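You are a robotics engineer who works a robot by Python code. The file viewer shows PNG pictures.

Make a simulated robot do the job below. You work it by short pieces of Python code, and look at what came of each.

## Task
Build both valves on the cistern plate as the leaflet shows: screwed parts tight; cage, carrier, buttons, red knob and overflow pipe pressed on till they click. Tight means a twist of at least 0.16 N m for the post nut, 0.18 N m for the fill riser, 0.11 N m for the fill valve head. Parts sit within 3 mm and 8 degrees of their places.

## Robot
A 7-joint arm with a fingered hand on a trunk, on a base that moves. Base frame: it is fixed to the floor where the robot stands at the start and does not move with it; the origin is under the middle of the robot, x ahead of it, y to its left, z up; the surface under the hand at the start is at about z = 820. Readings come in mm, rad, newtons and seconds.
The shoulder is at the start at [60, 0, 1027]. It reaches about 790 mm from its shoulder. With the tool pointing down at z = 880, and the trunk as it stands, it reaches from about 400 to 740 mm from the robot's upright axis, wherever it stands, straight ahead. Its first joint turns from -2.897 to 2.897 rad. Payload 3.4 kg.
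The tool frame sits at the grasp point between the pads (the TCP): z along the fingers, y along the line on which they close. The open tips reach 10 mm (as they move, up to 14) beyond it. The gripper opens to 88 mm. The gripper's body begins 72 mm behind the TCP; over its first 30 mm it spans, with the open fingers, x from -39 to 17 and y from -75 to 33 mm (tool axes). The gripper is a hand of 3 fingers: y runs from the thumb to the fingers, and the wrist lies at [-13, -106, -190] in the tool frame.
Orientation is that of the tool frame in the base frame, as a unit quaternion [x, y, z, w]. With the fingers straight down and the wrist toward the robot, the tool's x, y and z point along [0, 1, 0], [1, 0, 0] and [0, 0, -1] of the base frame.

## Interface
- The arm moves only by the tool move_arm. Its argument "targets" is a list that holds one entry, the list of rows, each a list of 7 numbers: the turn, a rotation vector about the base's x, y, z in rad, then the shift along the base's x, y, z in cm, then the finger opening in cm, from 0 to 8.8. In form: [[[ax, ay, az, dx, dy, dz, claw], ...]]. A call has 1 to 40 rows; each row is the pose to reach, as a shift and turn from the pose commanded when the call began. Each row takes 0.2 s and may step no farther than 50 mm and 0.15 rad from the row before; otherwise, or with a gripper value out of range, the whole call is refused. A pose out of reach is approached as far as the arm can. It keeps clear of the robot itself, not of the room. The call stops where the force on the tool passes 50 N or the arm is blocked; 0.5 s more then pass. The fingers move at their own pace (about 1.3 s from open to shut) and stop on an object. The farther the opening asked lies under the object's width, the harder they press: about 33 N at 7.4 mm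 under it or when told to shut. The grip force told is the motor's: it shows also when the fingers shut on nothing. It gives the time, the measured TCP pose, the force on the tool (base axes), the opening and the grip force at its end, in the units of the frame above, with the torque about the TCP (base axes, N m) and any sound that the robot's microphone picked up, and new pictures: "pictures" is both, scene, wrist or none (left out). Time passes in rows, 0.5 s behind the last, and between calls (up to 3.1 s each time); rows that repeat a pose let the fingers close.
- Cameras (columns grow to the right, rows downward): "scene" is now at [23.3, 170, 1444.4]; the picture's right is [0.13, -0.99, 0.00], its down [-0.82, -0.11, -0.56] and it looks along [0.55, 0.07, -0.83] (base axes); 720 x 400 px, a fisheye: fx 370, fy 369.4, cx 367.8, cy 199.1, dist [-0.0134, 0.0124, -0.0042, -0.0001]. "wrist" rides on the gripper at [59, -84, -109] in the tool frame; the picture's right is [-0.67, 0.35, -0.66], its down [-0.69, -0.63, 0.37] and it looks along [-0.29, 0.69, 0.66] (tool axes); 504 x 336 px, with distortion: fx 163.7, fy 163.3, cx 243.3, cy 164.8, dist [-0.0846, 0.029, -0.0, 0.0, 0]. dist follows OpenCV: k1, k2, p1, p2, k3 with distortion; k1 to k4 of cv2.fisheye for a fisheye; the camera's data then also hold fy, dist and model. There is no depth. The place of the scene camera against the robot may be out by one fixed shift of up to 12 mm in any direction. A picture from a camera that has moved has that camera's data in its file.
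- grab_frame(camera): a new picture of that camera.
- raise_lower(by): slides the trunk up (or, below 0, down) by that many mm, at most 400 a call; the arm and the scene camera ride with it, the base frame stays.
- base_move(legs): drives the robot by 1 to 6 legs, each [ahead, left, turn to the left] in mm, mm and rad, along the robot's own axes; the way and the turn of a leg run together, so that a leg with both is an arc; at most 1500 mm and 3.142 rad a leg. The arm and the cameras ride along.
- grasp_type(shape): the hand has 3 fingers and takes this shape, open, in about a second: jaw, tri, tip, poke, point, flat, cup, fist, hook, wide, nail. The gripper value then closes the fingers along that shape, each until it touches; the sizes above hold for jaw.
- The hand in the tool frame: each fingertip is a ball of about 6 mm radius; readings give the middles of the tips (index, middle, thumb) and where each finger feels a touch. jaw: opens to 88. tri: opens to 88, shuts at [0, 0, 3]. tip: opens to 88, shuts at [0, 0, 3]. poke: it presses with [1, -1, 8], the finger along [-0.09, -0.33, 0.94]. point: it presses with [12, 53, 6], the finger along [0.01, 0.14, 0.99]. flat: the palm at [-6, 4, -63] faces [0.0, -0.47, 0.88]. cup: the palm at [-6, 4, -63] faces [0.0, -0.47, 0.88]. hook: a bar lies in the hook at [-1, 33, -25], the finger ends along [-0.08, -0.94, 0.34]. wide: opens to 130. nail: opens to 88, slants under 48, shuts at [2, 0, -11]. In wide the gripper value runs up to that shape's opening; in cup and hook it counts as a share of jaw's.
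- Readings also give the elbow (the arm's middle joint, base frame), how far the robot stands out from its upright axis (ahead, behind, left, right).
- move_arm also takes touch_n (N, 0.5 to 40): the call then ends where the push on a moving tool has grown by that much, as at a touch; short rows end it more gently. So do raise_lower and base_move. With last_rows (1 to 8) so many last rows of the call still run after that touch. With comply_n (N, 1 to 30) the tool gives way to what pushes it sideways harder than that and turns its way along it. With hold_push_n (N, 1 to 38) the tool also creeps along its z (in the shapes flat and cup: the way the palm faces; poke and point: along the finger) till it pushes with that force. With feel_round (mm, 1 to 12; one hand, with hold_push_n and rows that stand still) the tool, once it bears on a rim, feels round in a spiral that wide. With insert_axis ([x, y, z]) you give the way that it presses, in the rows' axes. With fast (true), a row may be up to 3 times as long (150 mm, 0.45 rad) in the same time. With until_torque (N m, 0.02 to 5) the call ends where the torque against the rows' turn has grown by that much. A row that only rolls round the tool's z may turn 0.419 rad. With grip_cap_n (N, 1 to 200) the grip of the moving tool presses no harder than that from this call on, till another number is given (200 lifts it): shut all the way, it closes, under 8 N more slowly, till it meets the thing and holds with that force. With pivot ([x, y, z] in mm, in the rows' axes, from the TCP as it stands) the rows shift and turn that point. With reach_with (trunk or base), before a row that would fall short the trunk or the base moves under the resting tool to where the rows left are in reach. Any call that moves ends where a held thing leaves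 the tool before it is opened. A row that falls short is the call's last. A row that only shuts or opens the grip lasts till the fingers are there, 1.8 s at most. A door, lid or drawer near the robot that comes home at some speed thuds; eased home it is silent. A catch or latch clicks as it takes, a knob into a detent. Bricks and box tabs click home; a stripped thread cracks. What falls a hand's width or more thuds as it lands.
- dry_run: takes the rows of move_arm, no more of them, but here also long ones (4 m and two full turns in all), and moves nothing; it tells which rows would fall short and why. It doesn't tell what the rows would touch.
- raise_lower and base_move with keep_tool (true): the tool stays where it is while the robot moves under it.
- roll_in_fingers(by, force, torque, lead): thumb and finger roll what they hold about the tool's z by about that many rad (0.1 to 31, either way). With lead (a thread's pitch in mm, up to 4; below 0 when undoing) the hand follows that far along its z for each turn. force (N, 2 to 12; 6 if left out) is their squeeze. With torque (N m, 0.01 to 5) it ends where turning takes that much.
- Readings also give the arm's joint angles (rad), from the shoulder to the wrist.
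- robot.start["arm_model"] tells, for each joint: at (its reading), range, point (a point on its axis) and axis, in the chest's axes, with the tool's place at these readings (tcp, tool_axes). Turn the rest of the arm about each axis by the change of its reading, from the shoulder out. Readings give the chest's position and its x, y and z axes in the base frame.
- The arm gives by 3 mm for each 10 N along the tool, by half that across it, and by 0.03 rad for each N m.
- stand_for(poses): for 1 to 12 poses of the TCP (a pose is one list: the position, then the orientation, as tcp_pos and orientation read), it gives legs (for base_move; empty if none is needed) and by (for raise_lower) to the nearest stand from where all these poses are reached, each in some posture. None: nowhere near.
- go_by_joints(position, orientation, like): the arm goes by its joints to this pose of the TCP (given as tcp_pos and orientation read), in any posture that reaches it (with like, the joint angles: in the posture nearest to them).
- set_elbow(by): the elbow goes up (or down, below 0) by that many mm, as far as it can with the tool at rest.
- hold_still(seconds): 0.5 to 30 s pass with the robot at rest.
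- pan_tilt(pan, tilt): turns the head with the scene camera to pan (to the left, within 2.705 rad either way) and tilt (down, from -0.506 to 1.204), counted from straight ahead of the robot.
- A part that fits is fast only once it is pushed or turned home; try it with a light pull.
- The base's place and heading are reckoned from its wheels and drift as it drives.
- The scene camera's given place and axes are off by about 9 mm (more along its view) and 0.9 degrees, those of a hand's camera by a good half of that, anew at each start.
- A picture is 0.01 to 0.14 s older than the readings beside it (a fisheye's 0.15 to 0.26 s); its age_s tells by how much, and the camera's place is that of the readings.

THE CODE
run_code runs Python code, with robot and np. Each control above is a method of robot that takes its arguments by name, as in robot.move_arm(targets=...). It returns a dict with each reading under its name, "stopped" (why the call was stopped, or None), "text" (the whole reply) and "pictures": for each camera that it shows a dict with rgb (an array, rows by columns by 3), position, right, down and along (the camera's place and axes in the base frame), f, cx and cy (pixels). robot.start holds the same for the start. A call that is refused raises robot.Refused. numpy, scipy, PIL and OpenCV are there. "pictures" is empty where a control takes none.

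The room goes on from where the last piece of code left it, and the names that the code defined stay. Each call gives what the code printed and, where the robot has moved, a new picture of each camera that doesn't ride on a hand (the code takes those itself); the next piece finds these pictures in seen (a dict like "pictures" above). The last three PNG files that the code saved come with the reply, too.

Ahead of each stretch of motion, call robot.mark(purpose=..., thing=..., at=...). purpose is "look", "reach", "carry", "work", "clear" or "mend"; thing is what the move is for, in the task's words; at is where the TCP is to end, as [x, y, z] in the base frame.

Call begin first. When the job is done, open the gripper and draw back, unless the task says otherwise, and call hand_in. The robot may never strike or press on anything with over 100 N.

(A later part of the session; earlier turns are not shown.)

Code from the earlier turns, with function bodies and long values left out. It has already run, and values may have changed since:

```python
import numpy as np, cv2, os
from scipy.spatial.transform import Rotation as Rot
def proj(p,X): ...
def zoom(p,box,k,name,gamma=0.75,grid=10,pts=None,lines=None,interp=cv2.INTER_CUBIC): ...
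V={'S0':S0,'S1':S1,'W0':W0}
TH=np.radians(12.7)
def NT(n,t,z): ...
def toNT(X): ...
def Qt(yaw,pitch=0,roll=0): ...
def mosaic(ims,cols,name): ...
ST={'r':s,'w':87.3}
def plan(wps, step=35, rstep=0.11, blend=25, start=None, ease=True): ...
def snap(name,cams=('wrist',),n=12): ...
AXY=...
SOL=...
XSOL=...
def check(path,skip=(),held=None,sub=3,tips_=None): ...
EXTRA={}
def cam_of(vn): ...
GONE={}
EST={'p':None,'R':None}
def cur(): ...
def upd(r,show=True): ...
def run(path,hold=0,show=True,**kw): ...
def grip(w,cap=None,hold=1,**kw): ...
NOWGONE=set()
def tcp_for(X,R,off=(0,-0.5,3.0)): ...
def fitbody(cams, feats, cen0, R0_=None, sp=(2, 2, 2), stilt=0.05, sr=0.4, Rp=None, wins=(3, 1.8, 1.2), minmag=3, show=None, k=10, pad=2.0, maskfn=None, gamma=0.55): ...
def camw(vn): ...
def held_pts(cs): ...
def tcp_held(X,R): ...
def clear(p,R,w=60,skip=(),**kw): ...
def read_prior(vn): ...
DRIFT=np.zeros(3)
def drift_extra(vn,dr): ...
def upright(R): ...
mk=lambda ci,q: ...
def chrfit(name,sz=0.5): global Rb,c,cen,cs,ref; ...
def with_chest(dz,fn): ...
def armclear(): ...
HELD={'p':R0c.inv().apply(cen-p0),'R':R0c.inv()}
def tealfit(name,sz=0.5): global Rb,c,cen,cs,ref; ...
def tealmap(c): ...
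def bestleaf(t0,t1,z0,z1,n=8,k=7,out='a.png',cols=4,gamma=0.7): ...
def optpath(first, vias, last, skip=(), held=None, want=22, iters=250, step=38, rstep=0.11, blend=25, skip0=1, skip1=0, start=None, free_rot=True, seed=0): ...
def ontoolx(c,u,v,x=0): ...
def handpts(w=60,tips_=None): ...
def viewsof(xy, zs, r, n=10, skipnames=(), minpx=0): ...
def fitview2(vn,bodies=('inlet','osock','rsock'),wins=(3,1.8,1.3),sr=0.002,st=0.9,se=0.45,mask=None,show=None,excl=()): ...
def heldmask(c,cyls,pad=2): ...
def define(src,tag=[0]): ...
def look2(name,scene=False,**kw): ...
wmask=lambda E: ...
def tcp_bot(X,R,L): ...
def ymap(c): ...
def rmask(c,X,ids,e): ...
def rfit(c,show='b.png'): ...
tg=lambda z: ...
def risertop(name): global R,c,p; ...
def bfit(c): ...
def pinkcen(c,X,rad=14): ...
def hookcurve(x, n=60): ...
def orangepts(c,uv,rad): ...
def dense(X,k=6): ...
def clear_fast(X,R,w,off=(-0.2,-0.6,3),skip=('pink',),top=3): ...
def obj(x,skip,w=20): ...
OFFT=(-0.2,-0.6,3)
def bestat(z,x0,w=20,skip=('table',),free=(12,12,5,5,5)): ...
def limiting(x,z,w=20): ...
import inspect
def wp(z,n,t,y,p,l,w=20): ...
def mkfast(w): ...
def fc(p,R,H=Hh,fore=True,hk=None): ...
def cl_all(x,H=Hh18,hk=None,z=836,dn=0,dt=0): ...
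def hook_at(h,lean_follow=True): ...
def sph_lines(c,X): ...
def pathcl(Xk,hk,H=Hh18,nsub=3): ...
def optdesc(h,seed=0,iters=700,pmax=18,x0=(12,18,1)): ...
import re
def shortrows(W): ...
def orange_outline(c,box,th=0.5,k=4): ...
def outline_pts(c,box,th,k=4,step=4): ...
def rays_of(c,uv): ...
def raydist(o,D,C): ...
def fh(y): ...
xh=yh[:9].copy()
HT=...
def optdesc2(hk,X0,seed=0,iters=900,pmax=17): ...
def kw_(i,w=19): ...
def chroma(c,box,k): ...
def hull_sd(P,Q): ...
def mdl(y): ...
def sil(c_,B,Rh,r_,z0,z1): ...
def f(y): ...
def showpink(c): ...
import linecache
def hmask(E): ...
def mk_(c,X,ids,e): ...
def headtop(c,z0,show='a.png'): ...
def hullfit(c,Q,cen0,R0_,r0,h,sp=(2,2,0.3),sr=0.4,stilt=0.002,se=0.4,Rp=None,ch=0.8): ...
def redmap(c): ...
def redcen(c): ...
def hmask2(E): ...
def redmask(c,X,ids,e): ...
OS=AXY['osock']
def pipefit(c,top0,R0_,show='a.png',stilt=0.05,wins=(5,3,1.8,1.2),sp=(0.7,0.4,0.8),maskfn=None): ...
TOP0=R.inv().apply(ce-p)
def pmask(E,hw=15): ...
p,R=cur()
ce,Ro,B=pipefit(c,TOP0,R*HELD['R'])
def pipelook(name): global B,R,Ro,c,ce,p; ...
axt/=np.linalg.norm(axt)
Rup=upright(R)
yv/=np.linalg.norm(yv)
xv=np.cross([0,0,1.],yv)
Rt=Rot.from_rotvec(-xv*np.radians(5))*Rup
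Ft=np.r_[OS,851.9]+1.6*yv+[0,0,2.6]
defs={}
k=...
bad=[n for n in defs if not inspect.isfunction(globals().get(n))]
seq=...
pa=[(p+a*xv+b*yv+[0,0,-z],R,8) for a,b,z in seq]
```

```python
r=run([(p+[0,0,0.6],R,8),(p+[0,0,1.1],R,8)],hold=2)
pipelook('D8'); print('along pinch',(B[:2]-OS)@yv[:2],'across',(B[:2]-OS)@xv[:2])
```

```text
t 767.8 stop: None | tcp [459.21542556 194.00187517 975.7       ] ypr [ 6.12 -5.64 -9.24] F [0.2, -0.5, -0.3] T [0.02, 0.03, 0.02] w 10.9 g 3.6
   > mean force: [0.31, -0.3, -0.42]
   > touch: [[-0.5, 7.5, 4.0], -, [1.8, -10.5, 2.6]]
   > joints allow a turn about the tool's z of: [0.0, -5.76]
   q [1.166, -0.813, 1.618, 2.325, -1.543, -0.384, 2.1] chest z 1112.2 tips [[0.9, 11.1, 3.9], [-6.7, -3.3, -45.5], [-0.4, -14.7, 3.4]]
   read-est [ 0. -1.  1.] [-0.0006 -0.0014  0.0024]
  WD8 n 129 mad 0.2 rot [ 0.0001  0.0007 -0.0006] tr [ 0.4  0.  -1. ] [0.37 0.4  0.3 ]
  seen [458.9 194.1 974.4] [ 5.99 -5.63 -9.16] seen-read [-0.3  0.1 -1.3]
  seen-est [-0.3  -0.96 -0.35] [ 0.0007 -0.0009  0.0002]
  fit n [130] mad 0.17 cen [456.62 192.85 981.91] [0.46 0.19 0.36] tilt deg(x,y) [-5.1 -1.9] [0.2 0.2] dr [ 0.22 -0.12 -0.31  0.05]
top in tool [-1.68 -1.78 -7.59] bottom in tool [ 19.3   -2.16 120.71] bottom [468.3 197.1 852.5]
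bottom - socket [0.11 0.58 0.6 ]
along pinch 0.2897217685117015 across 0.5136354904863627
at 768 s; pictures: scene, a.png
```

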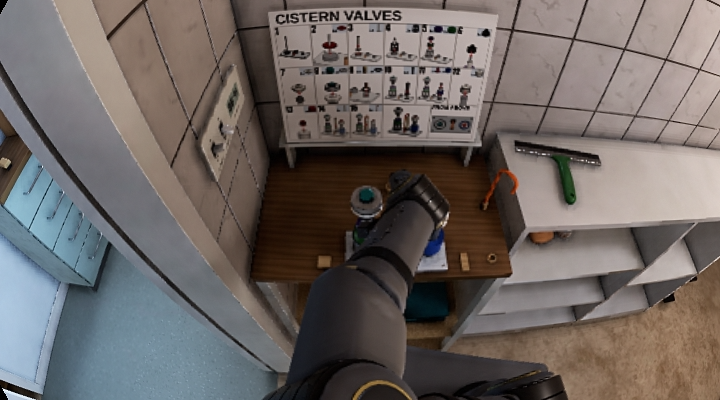

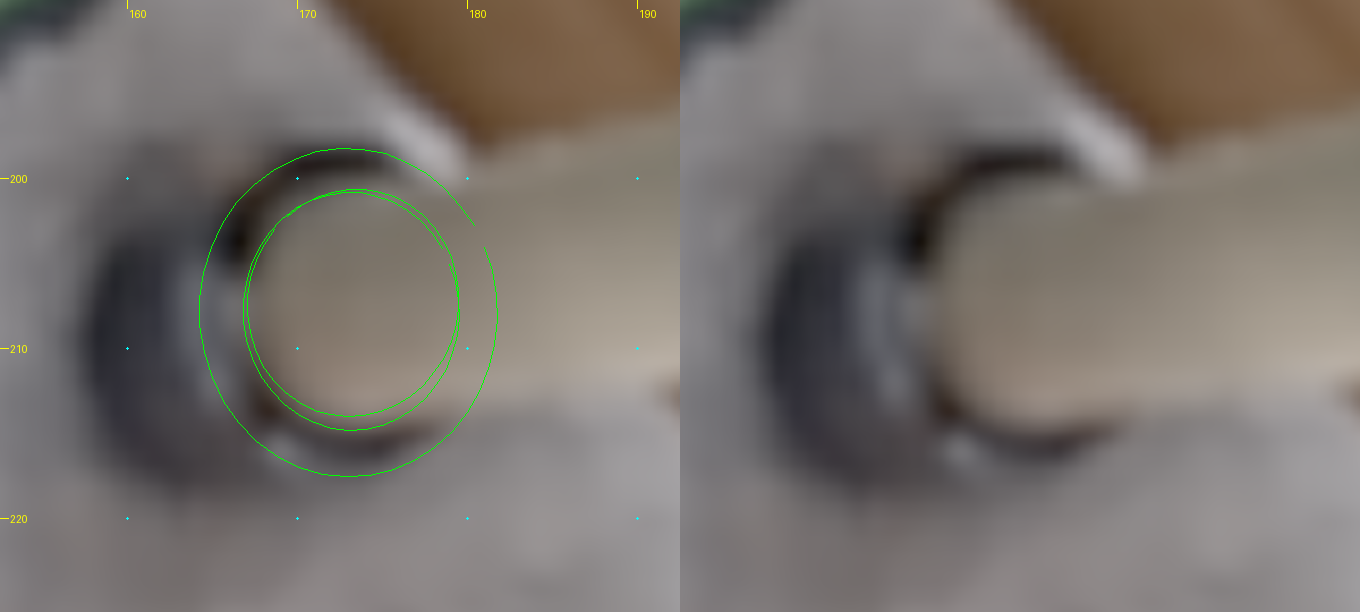

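```python
seq=[(-0.3,-0.2,0.5),(-0.7,-0.4,1.1),(-0.9,-0.5,1.9),(-1.0,-0.5,2.8),(-1.0,-0.5,3.8),(-1.0,-0.5,5.0)]
r=run([(p+[a,b,-z],R,8) for a,b,z in seq],touch_n=2.5)
pipelook('E8')
```

```text
t 769.6 stop: None | tcp [457.91542556 194.50187517 969.        ] ypr [ 6.12 -5.64 -9.24] F [1.0, 1.1, -1.1] T [0.05, 0.02, 0.0] w 10.9 g 3.6
   > touch: [[-0.8, 7.3, 4.1], -, [1.4, -10.4, 2.9]]
   > joints allow a turn about the tool's z of: [0.0, -5.76]
   q [1.176, -0.813, 1.637, 2.33, -1.503, -0.374, 2.066] chest z 1112.2 tips [[0.9, 11.1, 3.9], [-6.7, -3.3, -45.5], [-0.4, -14.7, 3.4]]
   read-est [ 0.   0.9 -0.4] [-0.0013 -0.0006  0.0022]
  WE8 n 122 mad 0.21 rot [-0.002   0.0018  0.0003] tr [0.2 0.5 0.6] [0.36 0.39 0.3 ]
  seen [458.4 194.5 969.3] [ 6.11 -5.52 -9.34] seen-read [ 0.5 -0.   0.3]
  seen-est [ 0.5   0.9  -0.02] [-0.0035  0.0009  0.0018]
  fit n [136] mad 0.19 cen [456.22 193.13 976.68] [0.47 0.2  0.37] tilt deg(x,y) [-6.7 -1.3] [0.2 0.2] dr [ 0.34 -0.16 -0.47  0.05]
top in tool [-1.81 -1.76 -7.34] bottom in tool [ 17.22   1.13 121.23] bottom [471.4 196.1 847.6]
bottom - socket [ 3.29 -0.38 -4.29]
at 770 s; pictures: scene, a.png
```

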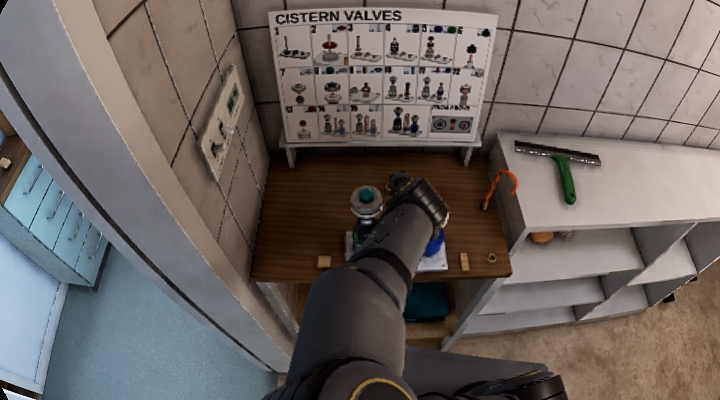

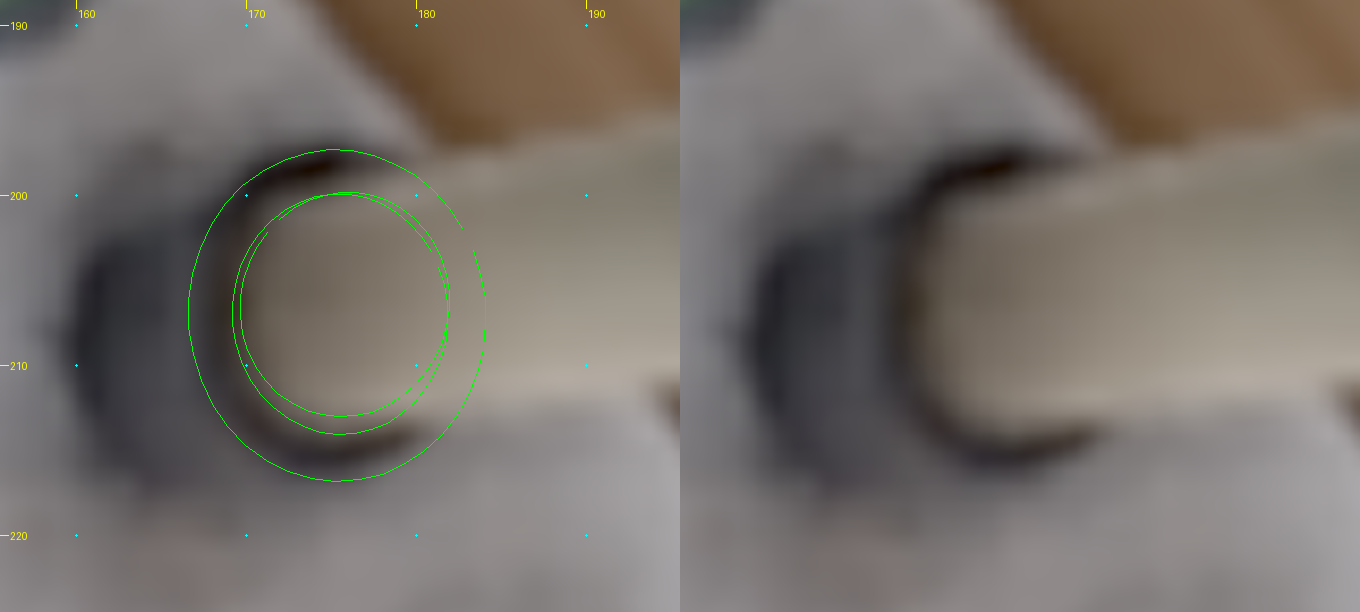

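```python
TOP0=np.array([-1.7,-1.7,-7.5])
Ru=Qt(6,0,-9.3); ztop=ce[2]
def attop(z,R_,dxy=(0,0)): return (np.r_[OS+dxy,z]-R_.apply(TOP0),R_,8)
pa=plan([attop(ztop-1.5,Ru,(-0.4,0))],step=5,rstep=0.035,ease=False)+[attop(ztop-z,Ru,(-0.6,0)) for z in (4,7,9.5,11.5,13.5,15.5,17.5)]
r=run(pa,touch_n=3.5)
c=look2('F8',bodies=('osock','rsock','riser2'),excl=('inlet_i','ovf_i','inlet_o','head','knob','osock_i'),mask=pmask)
p,R=cur()
OF3=[('side',-100,-4,9.2),('rim',0,8.7,'far'),('rim',0,6.1,'all')]
ce,Ro=fitbody([c],OF3,p+R.apply(TOP0),sp=(0.7,0.4,1.2),Rp=R,stilt=0.03,sr=0.15,show='a.png'); print('top',(ce-[*OS,0]).round(2),'in tool',R.inv().apply(ce-p).round(2),'foot',(ce+Ro.apply([0,0,-130])-[*OS,0]).round(1))
```

```text
t 772.3 stop: stopped in row 10: the force on the tool changed by as much as was asked; the commanded pose now lies on the row's line, as far along as the tool got | tcp [468.31542556 196.80187517 953.3       ] ypr [ 5.65 -0.21 -8.91] F [0.8, 1.4, 0.7] T [0.0, -0.01, 0.01] w 10.8 g 3.0
   > touch: [[0.8, 7.6, 3.7], -, [1.1, -10.4, 1.7]]
   > joints allow a turn about the tool's z of: [0.349, -6.109]
   > heard: snap
   > stopped in row 10: the force on the tool changed by as much as was asked; the commanded pose now lies on the row's line, as far along as the tool got
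   q [1.312, -0.864, 1.717, 2.22, -1.67, -0.468, 2.236] chest z 1112.2 tips [[0.9, 11.1, 3.9], [-6.7, -3.3, -45.5], [0.1, -15.1, 3.3]]
  WF8 n 119 mad 0.19 rot [-0.0009  0.0015 -0.0001] tr [0.6 0.3 0.5] [0.34 0.38 0.3 ]
  seen [468.7 197.  954.3] [ 5.71 -0.06 -8.97] seen-read [0.4 0.2 1. ]
  seen-est [0.43 0.2  0.96] [-0.0018  0.0021  0.001 ]
  fit n [97] mad 0.15 cen [467.55 196.39 962.05] [0.58 0.26 0.53] tilt deg(x,y) [-0.1 -0.7] [0.4 0.9] dr [-0.05 -1.09 -0.18]
top [ -0.6   -0.11 962.05] in tool [-1.42 -1.32 -7.66] foot [ -0.3   1.4 832.1]
at 772 s; pictures: scene, a.png
```

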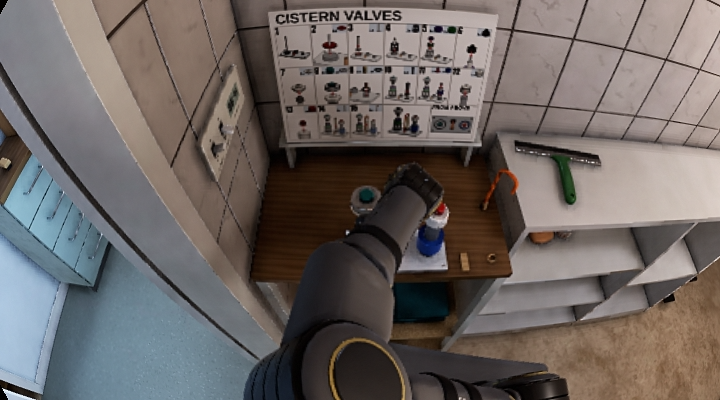

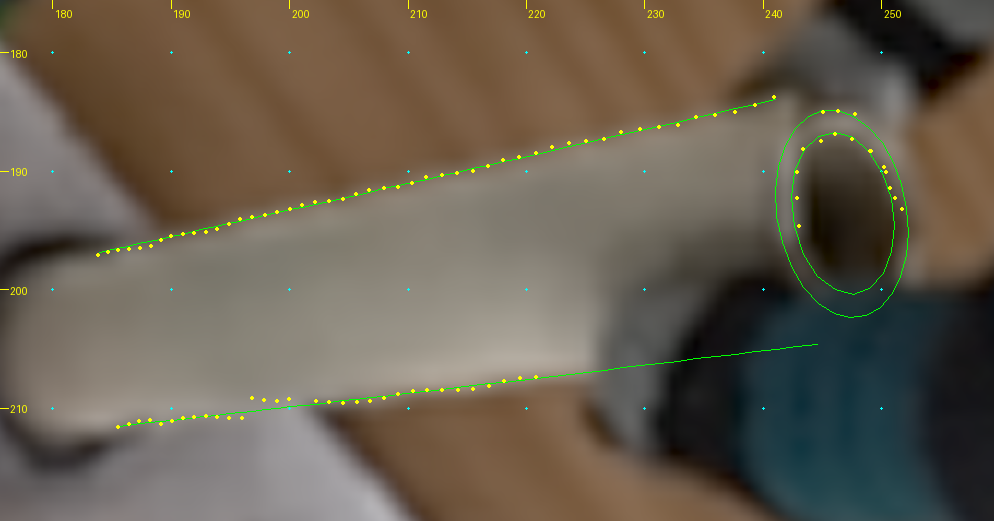

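```python
robot.mark(purpose='work',thing='overflow pipe (light pull to check)',at=[float(v) for v in (p+[0,0,2]).round()])
r=run([(p+[0,0,1.5],R,8),(p+[0,0,3],R,8)],hold=2)
c=look2('G8',bodies=('osock','rsock','riser2'),excl=('inlet_i','ovf_i','inlet_o','head','knob','osock_i'),mask=pmask)
p,R=cur()
ce,Ro=fitbody([c],OF3,np.r_[OS,962.],sp=(0.4,0.4,3),stilt=0.01,sr=0.15); print('top',(ce-[*OS,0]).round(2),'in tool',R.inv().apply(ce-p).round(2))
```

```text
t 773.2 stop: None | tcp [468.81542556 196.70187517 958.1       ] ypr [ 5.65 -0.12 -8.97] F [0.6, 0.7, -2.6] T [0.0, -0.01, 0.01] w 10.6 g 3.3
   > mean force: [0.67, 0.98, -3.19]
   > touch: [[-0.2, 6.5, 4.2], -, [1.0, -10.3, 2.8]]
   > joints allow a turn about the tool's z of: [0.349, -6.109]
   q [1.311, -0.864, 1.707, 2.217, -1.682, -0.476, 2.244] chest z 1112.2 tips [[0.9, 11.1, 3.9], [-6.7, -3.3, -45.5], [0.1, -15.1, 3.3]]
   read-est [ 0.1 -0.3  0.8] [ 0.0002 -0.0009 -0.0011]
  WG8 n 123 mad 0.23 rot [ 0.      0.0022 -0.0007] tr [ 0.8  0.1 -1. ] [0.34 0.39 0.3 ]
  seen [469.3 197.  956.8] [ 5.6   0.   -8.96] seen-read [ 0.5  0.3 -1.3]
  seen-est [ 0.55 -0.04 -0.42] [-0.0002  0.0011 -0.0019]
  fit n [99] mad 0.13 cen [468.31 196.67 961.88] [0.4  0.19 0.43] tilt deg(x,y) [ 0.2 -0.5] [0.2 0.5] dr [-0.01 -0.97 -0.01]
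top [  0.16   0.17 961.88] in tool [-0.76 -1.03 -4.98]
at 773 s; pictures: scene
```

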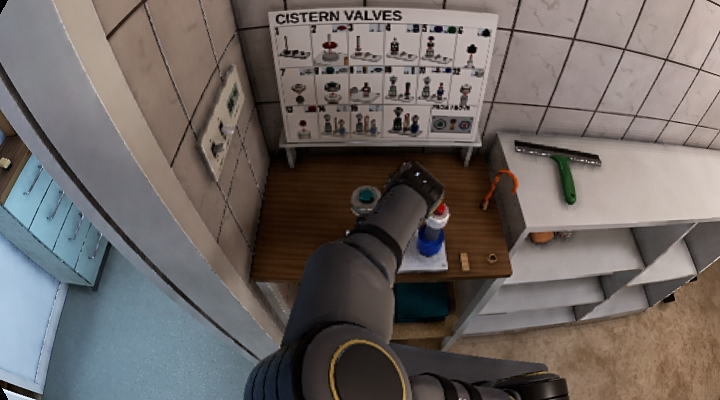

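```python
SOL['ovf2']=[(9.1,832,962)]; AXY['ovf2']=OS.copy(); RS=AXY['rsock']
cams=[camw(v) for v in ['WV7','WZ7','WE8','WW6','WG7']]
cr,_=fitbody(cams,[('rim',0,4.6,'all'),('side',-20,-3,7.4),('rim',0,7.3,'far')],np.r_[RS,855.5],sp=(1,1,2),stilt=0.002,sr=0.8,show='a.png',k=10)
print('rsock',cr-[*RS,0],'span',np.linalg.norm(OS-cr[:2]),'heading',np.degrees(np.arctan2(*(OS-cr[:2])[::-1])-TH))
def hookpts(foot,head,lean=(0,0)):
    x=xh.copy(); x[:2]=foot[:2]; x[2]=head; x[3:5]=lean; return hookcurve(x)+[0,0,foot[2]-820]
HF_=hookpts(np.r_[RS,832],np.arctan2(*(OS-RS)[::-1])); iP=28; print('pinch pt',(HF_[iP]-[*RS,832]).round(1),np.linalg.norm(HF_[iP,:2]-RS).round(1))
for pit in (0,10,20):
  for ln in (-15,0,15):
    Rp_=Qt(-43,pit,ln); Rf=Qt(99,pit,ln)
    W=[(cur()[0]+[0,0,45],cur()[1],24),(np.array([530,90,1030.]),Qt(-5,pit/2,ln/2),24),(tcp_for(HT[iP]+[0,0,25],Rp_,OFFT),Rp_,24),(tcp_for(HT[iP],Rp_,OFFT),Rp_,24),(tcp_for(HT[iP]+[0,0,45],Rp_,OFFT),Rp_,0),(tcp_for(NT(470,-50,1025),Qt(20,pit,ln),OFFT),Qt(20,pit,ln),0),(tcp_for(NT(425,25,1025),Qt(70,pit,ln),OFFT),Qt(70,pit,ln),0),(tcp_for(HF_[iP]+[0,0,30],Rf,OFFT),Rf,0),(tcp_for(HF_[iP],Rf,OFFT),Rf,0)]
    print(pit,ln,[clear(tcp_for(HF_[iP]+[0,0,dz],Rf,OFFT),Rf,w_,top=1,skip=('hook2',))[0][0] for dz,w_ in ((0,8),(0,22),(25,8))],shortrows(W)[0])
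```

```text
fit n [37, 38, 39, 39, 35] mad 0.23 cen [423.58 186.79 856.46] [0.08 0.06 0.28] tilt deg(x,y) [-0.  -0.1] [0.2 0.1] dr [-0.24  0.16  0.17]
rsock [  0.03273237  -0.20924413 856.46340114] span 45.61261629973182 heading -0.4098082278752159
pinch pt [ 10.    2.1 155.4] 10.2
0 -15 [('chrome2', 12.1), ('chrome2', 12.1), ('chrome2', 21.6)] [3, 4, 5]
0 0 [('chrome2', 7.9), ('chrome2', 7.9), ('chrome2', 19.9)] []
0 15 [('chrome2', 5.4), ('chrome2', 5.0), ('chrome2', 17.9)] []
10 -15 [('chrome2', 19.2), ('carrier2', 17.0), ('chrome2', 24.5)] [3, 4, 5]
10 0 [('chrome2', 15.2), ('chrome2', 14.7), ('chrome2', 23.5)] []
10 15 [('chrome2', 11.8), ('chrome2', 10.5), ('chrome2', 22.1)] []
20 -15 [('knob2', 22.6), ('carrier2', 19.2), ('chrome2', 26.5)] [3, 4, 5, 6, 7]
20 0 [('knob2', 21.5), ('carrier2', 18.4), ('chrome2', 26.1)] []
20 15 [('chrome2', 18.6), ('chrome2', 16.8), ('chrome2', 25.4)] []
at 773 s; pictures: scene, a.png
```

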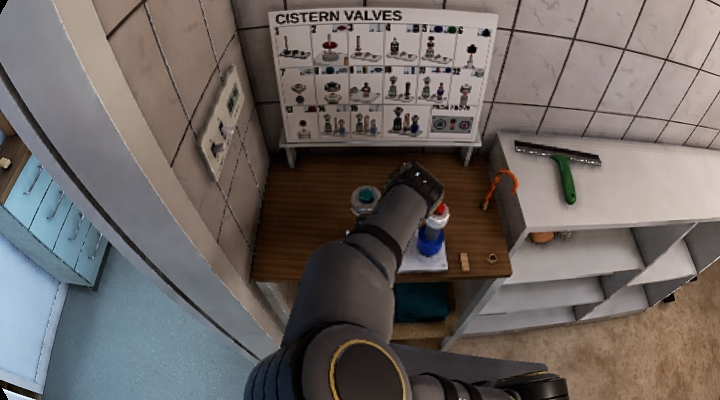

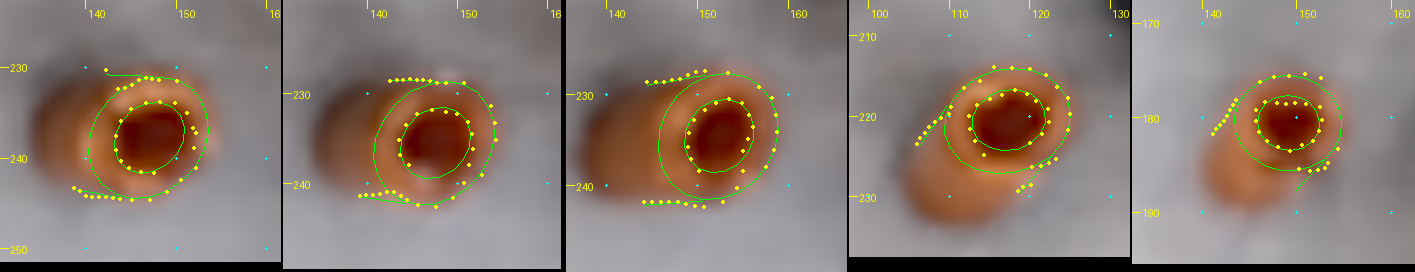

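```python
AXY['rsock']=cr[:2].copy(); RS=AXY['rsock']; SOL['rsock']=[(7.5,831,856.5)]
XSOL['hook2']=np.c_[HT,np.full(len(HT),4.5)]
AP=0.55*HT[28]+0.45*HT[29]; print(toNT(AP).round(1),np.degrees(np.arctan2(*(HT[-1]-HT[20])[1::-1])-TH))
for yaw in (-52,-48,-44):
  for pit,ln in ((10,0),(10,6),(14,4)):
    Rp_=Qt(yaw,pit,ln)
    W=[(cur()[0]+[0,0,45],cur()[1],24),(np.array([530,90,1030.]),Qt(-15,pit/2,ln/2),24),(tcp_for(AP+[0,0,25],Rp_,OFFT),Rp_,24),(tcp_for(AP,Rp_,OFFT),Rp_,24),(tcp_for(AP+[0,0,45],Rp_,OFFT),Rp_,0),(tcp_for(NT(470,-50,1025),Qt(20,pit,ln),OFFT),Qt(20,pit,ln),0),(tcp_for(NT(425,25,1025),Qt(70,pit,ln),OFFT),Qt(70,pit,ln),0),(tcp_for(HF_[iP]+[0,0,30],Qt(yaw+141,pit,ln),OFFT),Qt(yaw+141,pit,ln),0)]
    print(yaw,pit,ln,shortrows(W)[0])
```

```text
[ 576.5 -134.9  975.2] -141.1995453463222
-52 10 0 [3, 4, 5]
-52 10 6 [3, 5]
-52 14 4 [3, 4, 5]
-48 10 0 []
-48 10 6 []
-48 14 4 []
-44 10 0 []
-44 10 6 []
-44 14 4 []
at 773 s; pictures: scene
```

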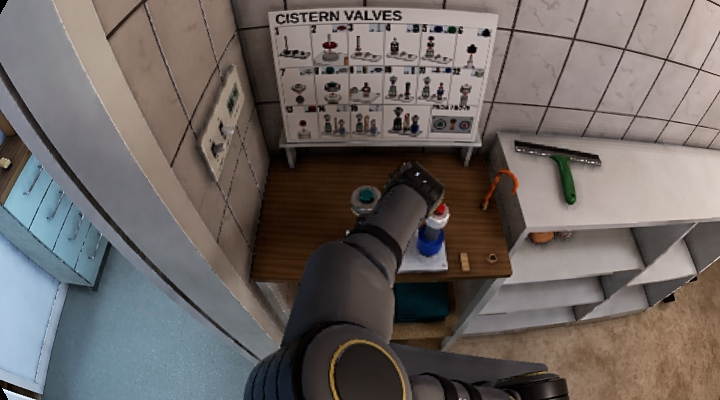

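```python
Rg=Qt(-46.5,10,4); gA=(tcp_for(AP,Rg,OFFT),Rg,22); preA=(gA[0]+[0,0,20],Rg,22)
p,R=cur(); ST['w']=30
pa=optpath([(p+[1,0,26],R,30)],[(np.array([505,170,1020.]),(-5,3,-5),24),(np.array([560,60,1020.]),(-30,7,1),22)],[(preA[0]+[-3,6,10],Qt(-45,10,4),22),preA],want=24,iters=200,step=36,blend=16,skip0=2,skip1=2)
cl_,ok=check(pa,skip=('ovf2',)); print([clear(p_,R_,w_,top=1)[0][0] for p_,R_,w_ in pa]); print(shortrows(pa+[gA]))
ST['w']=8
assert ok and cl_>8
robot.mark(purpose='clear',thing='overflow pipe',at=[float(v) for v in (p+[0,0,26]).round()])
r=run([(p,R,30),(p+[0,0,6],R,30)],show=False)
robot.mark(purpose='reach',thing='orange refill hook',at=[float(v) for v in gA[0].round()])
r=run(pa); print(armclear())
snap('H8',('wrist','scene')); GONE['WH8']=set(NOWGONE); GONE['SH8']=set(NOWGONE); V['WH8']['est']=cur()
EXTRA['WH8']=read_prior('WH8')+drift_extra('WH8',DRIFT); c=camw('WH8'); cs=cam_of('SH8'); print(c['pose'][0],cur()[0])
mosaic([zoom(c,(130,150,290,240),6,None,gamma=0.6,grid=20,lines=[proj(c,HT)]),zoom(cs,(470,150,530,220),8,None,gamma=0.6,grid=20,lines=[proj(cs,HT)])],2,'a.png')
```

```text
vias [[510.0, 155.0, 1014.0, -6.0, 2.0, -6.0], [553.0, 77.0, 1012.0, -34.0, 10.0, 1.0]] min clear 24.1 len 417
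rows 12 D 322 373 [('hook2', (12.9, 11)), ('chrome2', (21.9, 0)), ('carrier2', (22.6, 0)), ('knob2', (23.3, 2)), ('head2', (23.7, 2))] | every row is in reach
[('ovf2', 7.7), ('head2', 24.2), ('knob2', 24.2), ('knob2', 27.8), ('knob2', 33.0), ('knob2', 42.4), ('head2', 53.0), ('head2', 65.9), ('hook2', 52.9), ('hook2', 29.8), ('hook2', 22.7), ('hook2', 12.9)]
([], 'every row is in reach')
t 778.1 stop: None | tcp [ 592.11542556   -3.89812483 1000.4       ] ypr [-46.37  -9.98   4.05] F [1.0, 0.3, 0.4] T [0.0, 0.0, -0.01] w 22.1 g 0.1
   > joints allow a turn about the tool's z of: [0.0, 0.0]
   q [1.883, -1.115, 1.632, 1.986, -1.74, -0.538, 2.927] chest z 1112.3 tips [[-0.2, 16.9, 2.4], [-6.7, -3.1, -39.8], [-0.1, -18.7, 3.2]]
   read-est [0.  1.  2.1] [ 0.0009 -0.0002  0.0025]
(array([ 203.4,  215.2, 1226.6]), [('knob2', np.float64(150.9)), ('head2', np.float64(160.0))])
[ 591.41860729   -4.15034244 1000.45943483] [592.07293824  -4.94698383 998.3146894 ]
at 778 s; pictures: scene, a.png
```

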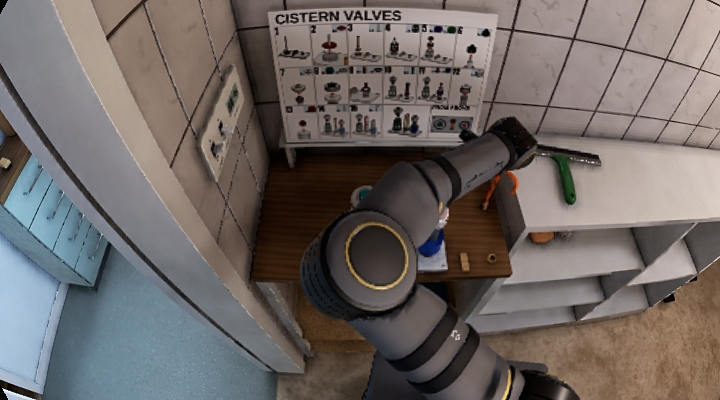

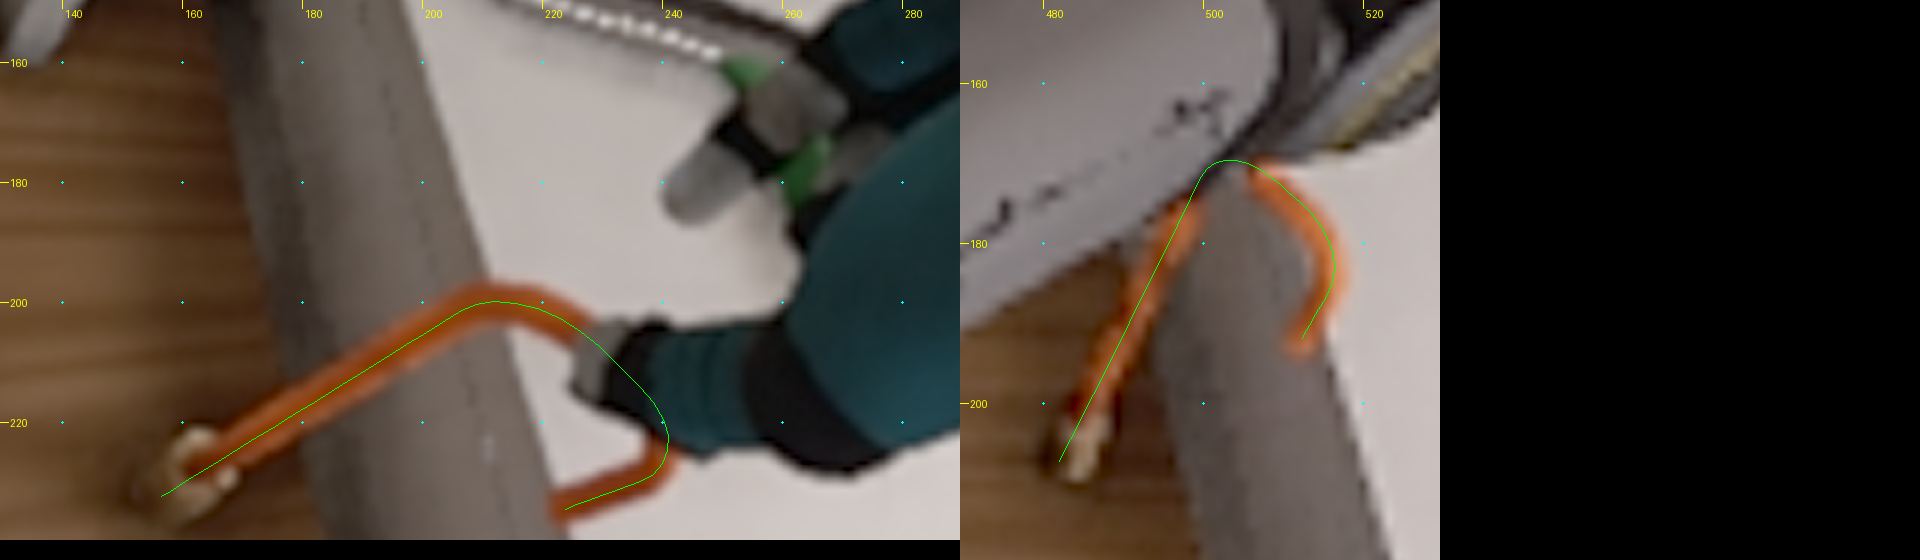

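```python
EST['p'],EST['R']=c['pose']; EST['p']=EST['p']+[0,-0.4,-0.3]
pg=tcp_for(AP+[0,0,-0.4],Rg,(0,-1.8,3.4))
pa=plan([(pg,Rg,22)],step=8,ease=False); print(check(pa))
r=run(pa)
def wlook(name):
    snap(name); vn='W'+name; GONE[vn]=set(NOWGONE); V[vn]['est']=cur(); EXTRA[vn]=read_prior(vn)+drift_extra(vn,DRIFT); return camw(vn)
c=wlook('I8'); p,R=c['pose']; T=p+R.apply(np.array(ST['r']['fingertips']))
print('tips mid - AP',((T[0]+T[2])/2-AP).round(1),'in tool',R.inv().apply(AP-p).round(1))
zoom(c,(150,160,290,245),8,'a.png',gamma=0.6,grid=10,lines=[proj(c,HT)]+sph_lines(c,np.c_[T[[0,2]],[6,6]]),pts=proj(c,np.array([AP,(T[0]+T[2])/2])))
```

```text
rows 3 D 371 372 [('hook2', (4.3, 2)), ('squeegee', (71.9, 2)), ('shelf', (74.5, 2)), ('knob2', (92.9, 2)), ('ledge', (94.5, 2))] | every row is in reach
(4.3, True)
t 779.3 stop: None | tcp [593.91542556  -5.29812483 978.        ] ypr [-46.37  -9.98   4.05] F [0.2, 0.2, -0.1] T [-0.01, 0.03, -0.03] w 22.1 g 0.1
   > joints allow a turn about the tool's z of: [0.0, 0.0]
   q [1.916, -1.11, 1.709, 1.991, -1.676, -0.473, 2.873] chest z 1112.8 tips [[-0.2, 16.9, 2.4], [-6.7, -3.1, -39.8], [-0.1, -18.7, 3.2]]
   read-est [ 1.   0.5 -0.5] [ 0.0009 -0.0002  0.0025]
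tips mid - AP [ 0.9 -0.3 -0.2] in tool [-0.3 -1.8  2.4]
at 779 s; pictures: scene, a.png
```

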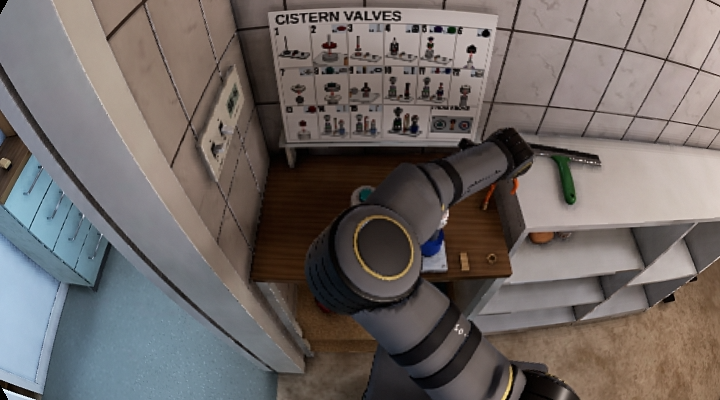

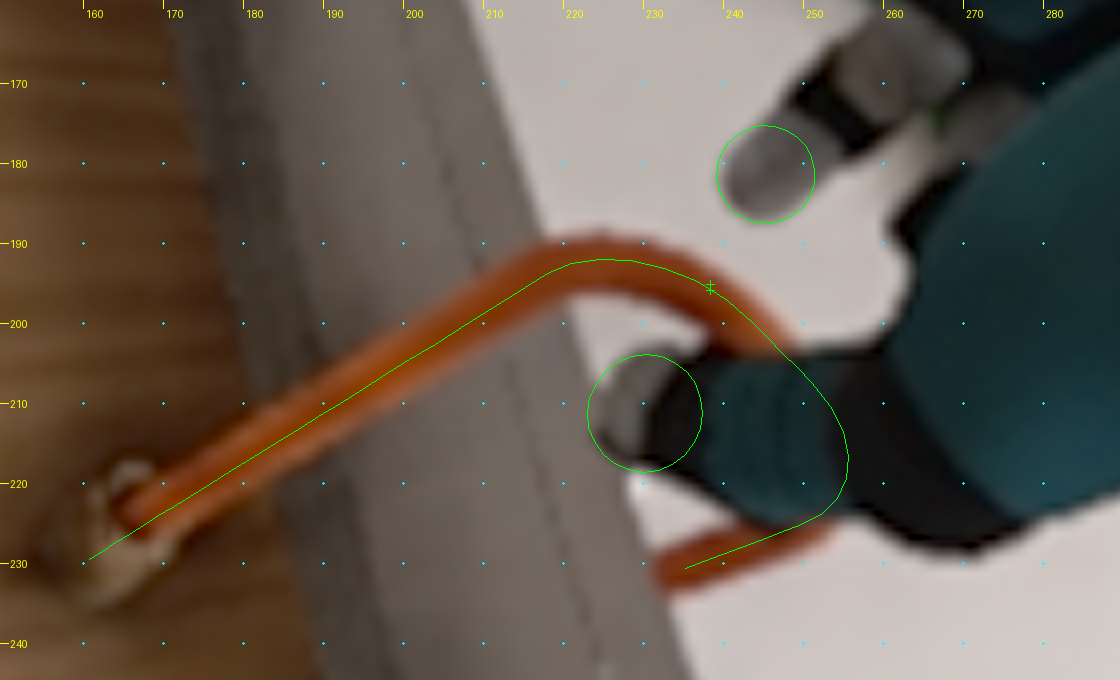

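```python
EST['p'],EST['R']=c['pose']
r=grip(0,cap=3,hold=1)
c=wlook('J8'); p,R=c['pose']; T=p+R.apply(np.array(ST['r']['fingertips']))
zoom(c,(150,160,290,245),8,'a.png',gamma=0.6,grid=10,lines=[proj(c,HT)]+sph_lines(c,np.c_[T[[0,2]],[6,6]]))
```

```text
t 780.8 stop: None | tcp [593.61542556  -5.09812483 978.        ] ypr [-46.37  -9.98   4.05] F [-0.7, 0.1, 0.7] T [-0.02, -0.04, 0.0] w 2.2 g 3.4
   > mean force: [-0.1, 0.08, 0.27]
   > touch: [[0.8, 2.8, 5.1], -, [-2.1, -4.0, 4.0]]
   > joints allow a turn about the tool's z of: [0.0, 0.0]
   q [1.916, -1.11, 1.709, 1.991, -1.677, -0.473, 2.873] chest z 1112.8 tips [[0.6, 6.8, 4.1], [-7.0, -3.1, -43.2], [-0.5, -9.6, 2.8]]
   read-est [0.4 0.4 0.1] [ 0.0004  0.0006 -0.0007]
at 781 s; pictures: scene, a.png
```

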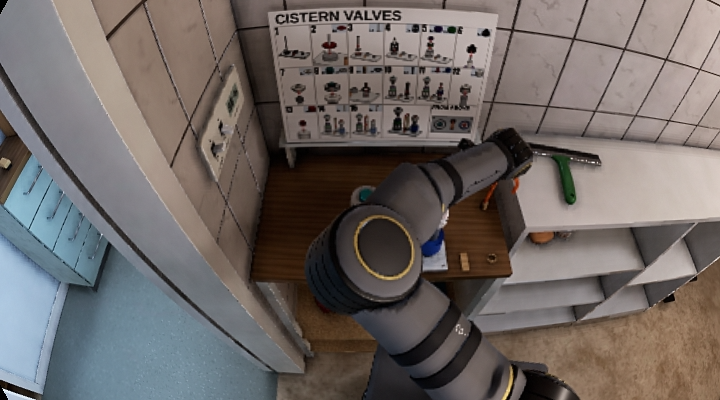

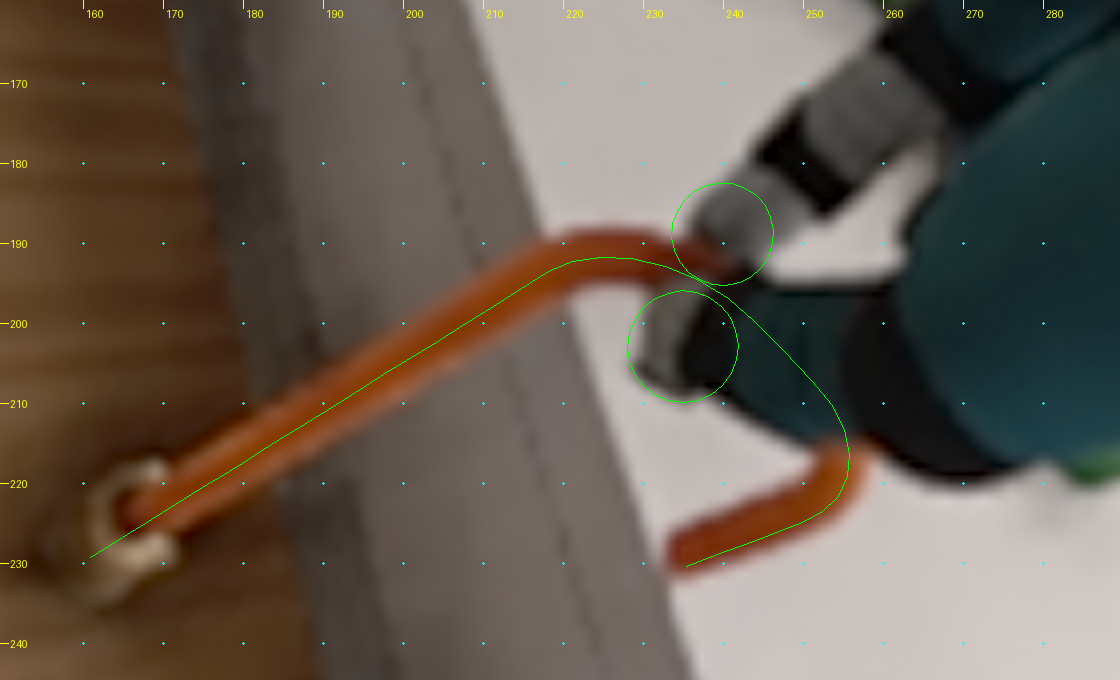

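```python
EST['p'],EST['R']=c['pose']; p,R=cur()
robot.mark(purpose='carry',thing='orange refill hook',at=[433.0,189.0,990.0])
r=run([(p+[0,0,3],R,0),(p+[0.3,0.2,9],R,0),(p+[0.6,0.4,15],R,0)],hold=2)
r2=upd(robot.hold_still(seconds=1.0))
c2=wlook('K8')
mosaic([zoom(c,(205,175,265,240),11,None,gamma=0.6,grid=10),zoom(c2,(205,175,265,240),11,None,gamma=0.6,grid=10)],2,'a.png')
```

```text
t 781.9 stop: None | tcp [594.71542556  -4.59812483 993.4       ] ypr [-46.26 -10.08   3.99] F [-1.9, 0.0, -0.1] T [-0.02, -0.02, -0.03] w 1.8 g 2.7
   > mean force: [-0.33, 0.2, -0.09]
   > touch: [[-0.9, 2.7, 5.6], -, [-0.8, -3.9, 4.7]]
   > joints allow a turn about the tool's z of: [0.0, 0.0]
   q [1.904, -1.108, 1.663, 1.979, -1.726, -0.511, 2.911] chest z 1112.8 tips [[0.6, 6.8, 4.1], [-6.8, -3.4, -43.3], [-1.2, -8.5, 3.3]]
   read-est [1.2 0.3 0.5] [-0.0015 -0.0002  0.0008]
t 782.9 stop: None | tcp [594.81542556  -4.79812483 993.6       ] ypr [-46.26 -10.08   3.99] F [-0.1, 0.2, -0.1] T [0.02, 0.0, 0.0] w 1.3 g 3.1
   > mean force: [-0.15, 0.04, 0.14]
   > touch: [[0.7, 2.7, 4.8], -, [-0.2, -3.8, 4.1]]
   q [1.904, -1.108, 1.663, 1.979, -1.726, -0.511, 2.911] chest z 1112.8 tips [[0.6, 6.8, 4.1], [-6.8, -3.4, -43.3], [0.1, -9.6, 2.7]]
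at 783 s; pictures: scene, a.png
```

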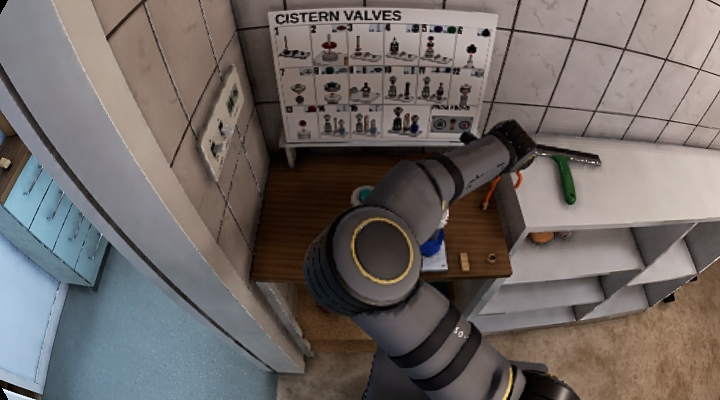

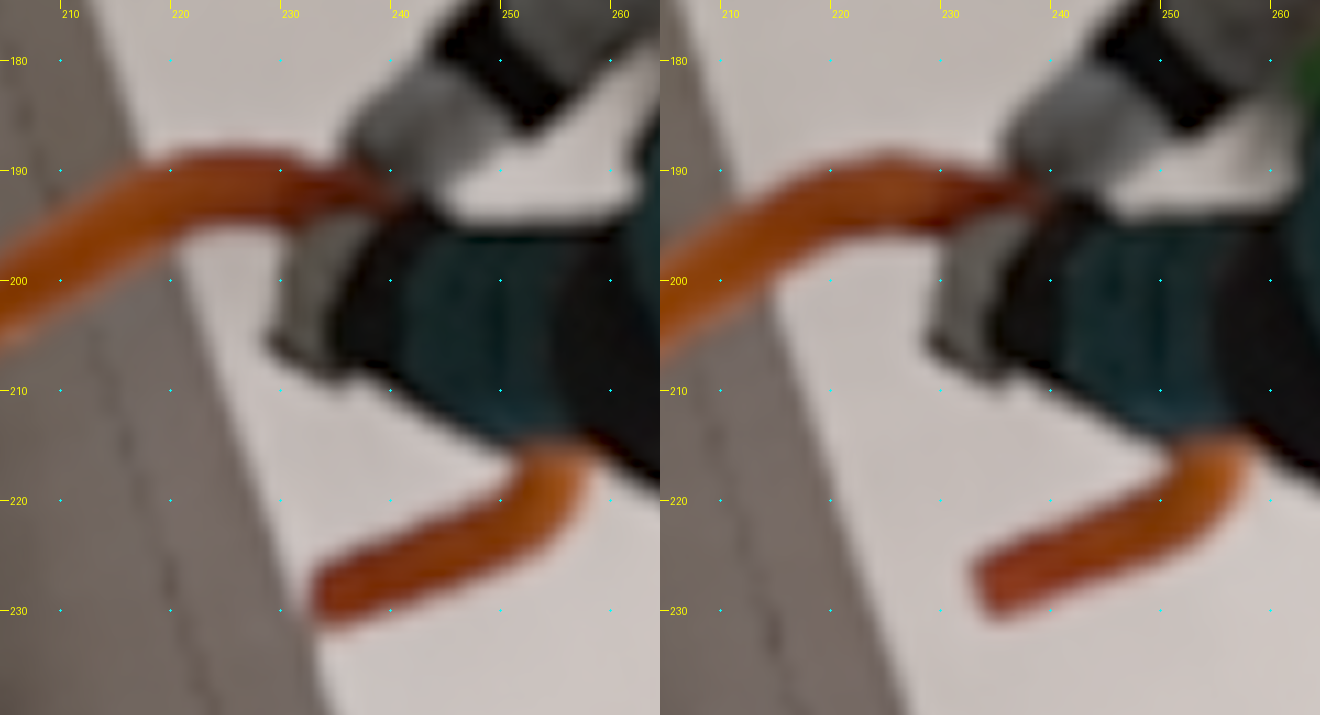

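```python
r2=upd(robot.hold_still(seconds=3.0))
c3=wlook('L8')
def oscore(c):
    rgb=np.asarray(c['rgb'],np.float32); return np.clip((rgb[...,0]-rgb[...,1]*1.25-rgb[...,2]*0.3-12)/25,0,1)
def cols_(c,us,v0,v1): 
    s=oscore(c)[v0:v1]; v=np.arange(v0,v1)[:,None]; return ((s*v).sum(0)/np.maximum(s.sum(0),1e-6))[us].round(2)
for cc in (c,c2,c3): print(cols_(cc,[200,210,220,225],184,215),cols_(cc,[238,243,248],218,236))
mosaic([zoom(c2,(205,175,265,240),11,None,gamma=0.6,grid=10),zoom(c3,(205,175,265,240),11,None,gamma=0.6,grid=10)],2,'a.png')
```

```text
t 785.9 stop: None | tcp [594.81542556  -4.79812483 993.6       ] ypr [-46.26 -10.08   3.99] F [-0.5, 0.1, -0.7] T [-0.02, 0.02, -0.01] w 1.3 g 3.3
   > mean force: [-0.18, -0.06, -0.01]
   > touch: [[0.5, 3.2, 5.0], -, [0.6, -4.3, 4.4]]
   q [1.904, -1.108, 1.663, 1.979, -1.726, -0.511, 2.911] chest z 1112.8 tips [[0.6, 6.8, 4.1], [-6.8, -3.4, -43.3], [-0.2, -8.1, 3.2]]
[204.77 198.23 193.05 191.5 ] [227.55 225.52 223.61]
[204.95 198.88 193.23 192.25] [226.5  224.58 222.71]
[205.49 199.12 193.39 192.57] [226.37 224.39 222.47]
at 786 s; pictures: scene, a.png
```

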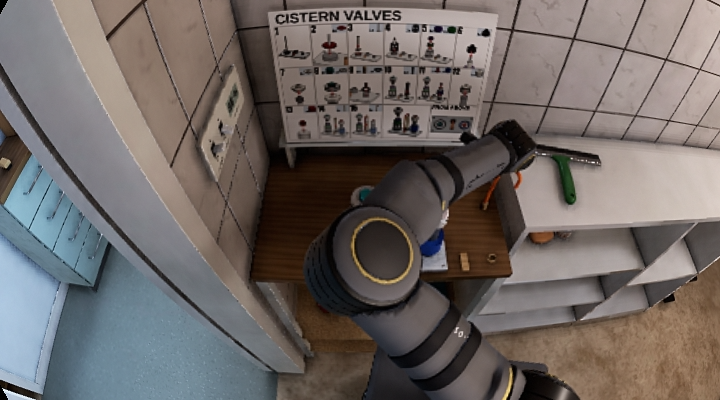

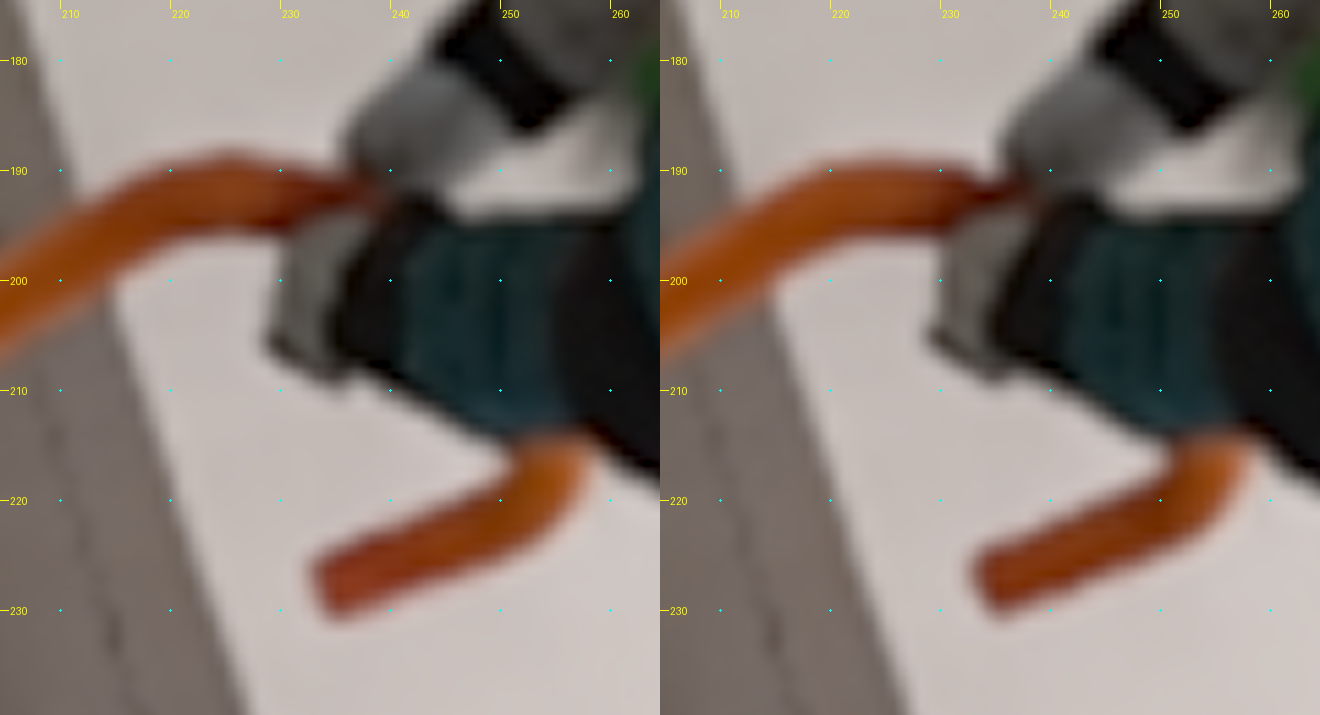

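```python
p,R=cur()
r=run([(p+[0,0,8],R,0),(p+[0,0,19],R,0),(p+[-2,1,28],R,0),(p+[-4,2,32],R,0)])
c=wlook('M8'); p,R=c['pose']
def hshape(S=45.6,H=156.5,rb=18.,Ls=44.,n=1):
    # hook frame: origin at the foot, x toward the short leg, z up
    pts=[[0,z] for z in np.linspace(0,H-rb,40)]
    pts+=[[rb-rb*np.cos(t),H-rb+rb*np.sin(t)] for t in np.linspace(0,np.pi/2,11)[1:]]
    pts+=[[u,H] for u in np.linspace(rb,S-rb,5)[1:-1]]
    pts+=[[S-rb+rb*np.sin(t),H-rb+rb*np.cos(t)] for t in np.linspace(0,np.pi/2,11)]
    pts+=[[S,z] for z in np.linspace(H-rb,H-Ls,10)[1:]]
    q=np.array(pts); return np.c_[q[:,0],np.zeros(len(q)),q[:,1]]
HS=hshape(); PIN=np.array([11.5,0,155.3])
Rk=Rot.from_euler('z',TH+np.radians(-141.2))*Rot.from_euler('y',np.radians(1.5)); Pk=p+R.apply([0,-0.6,5.4])
X=Pk+Rk.apply(HS-PIN)
zoom(c,(140,170,275,250),10,'a.png',gamma=0.6,grid=10,lines=[proj(c,X)])
```

```text
t 787.1 stop: stopped in row 4: the held thing left the tool; the commanded pose is now the measured one | tcp [ 594.01542556   -6.29812483 1011.6       ] ypr [-46.41 -10.01   3.9 ] F [-0.4, 0.1, -0.2] T [0.04, 0.01, 0.01] w 1.9 g 3.2
   > joints allow a turn about the tool's z of: [0.0, -2.793]
   > stopped in row 4: the held thing left the tool; the commanded pose is now the measured one
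   q [1.888, -1.101, 1.609, 1.972, -1.772, -0.555, 2.937] chest z 1112.8 tips [[1.5, 3.2, 3.7], [-6.8, -3.4, -43.3], [0.3, -5.8, 2.3]]
at 787 s; pictures: scene, a.png
```

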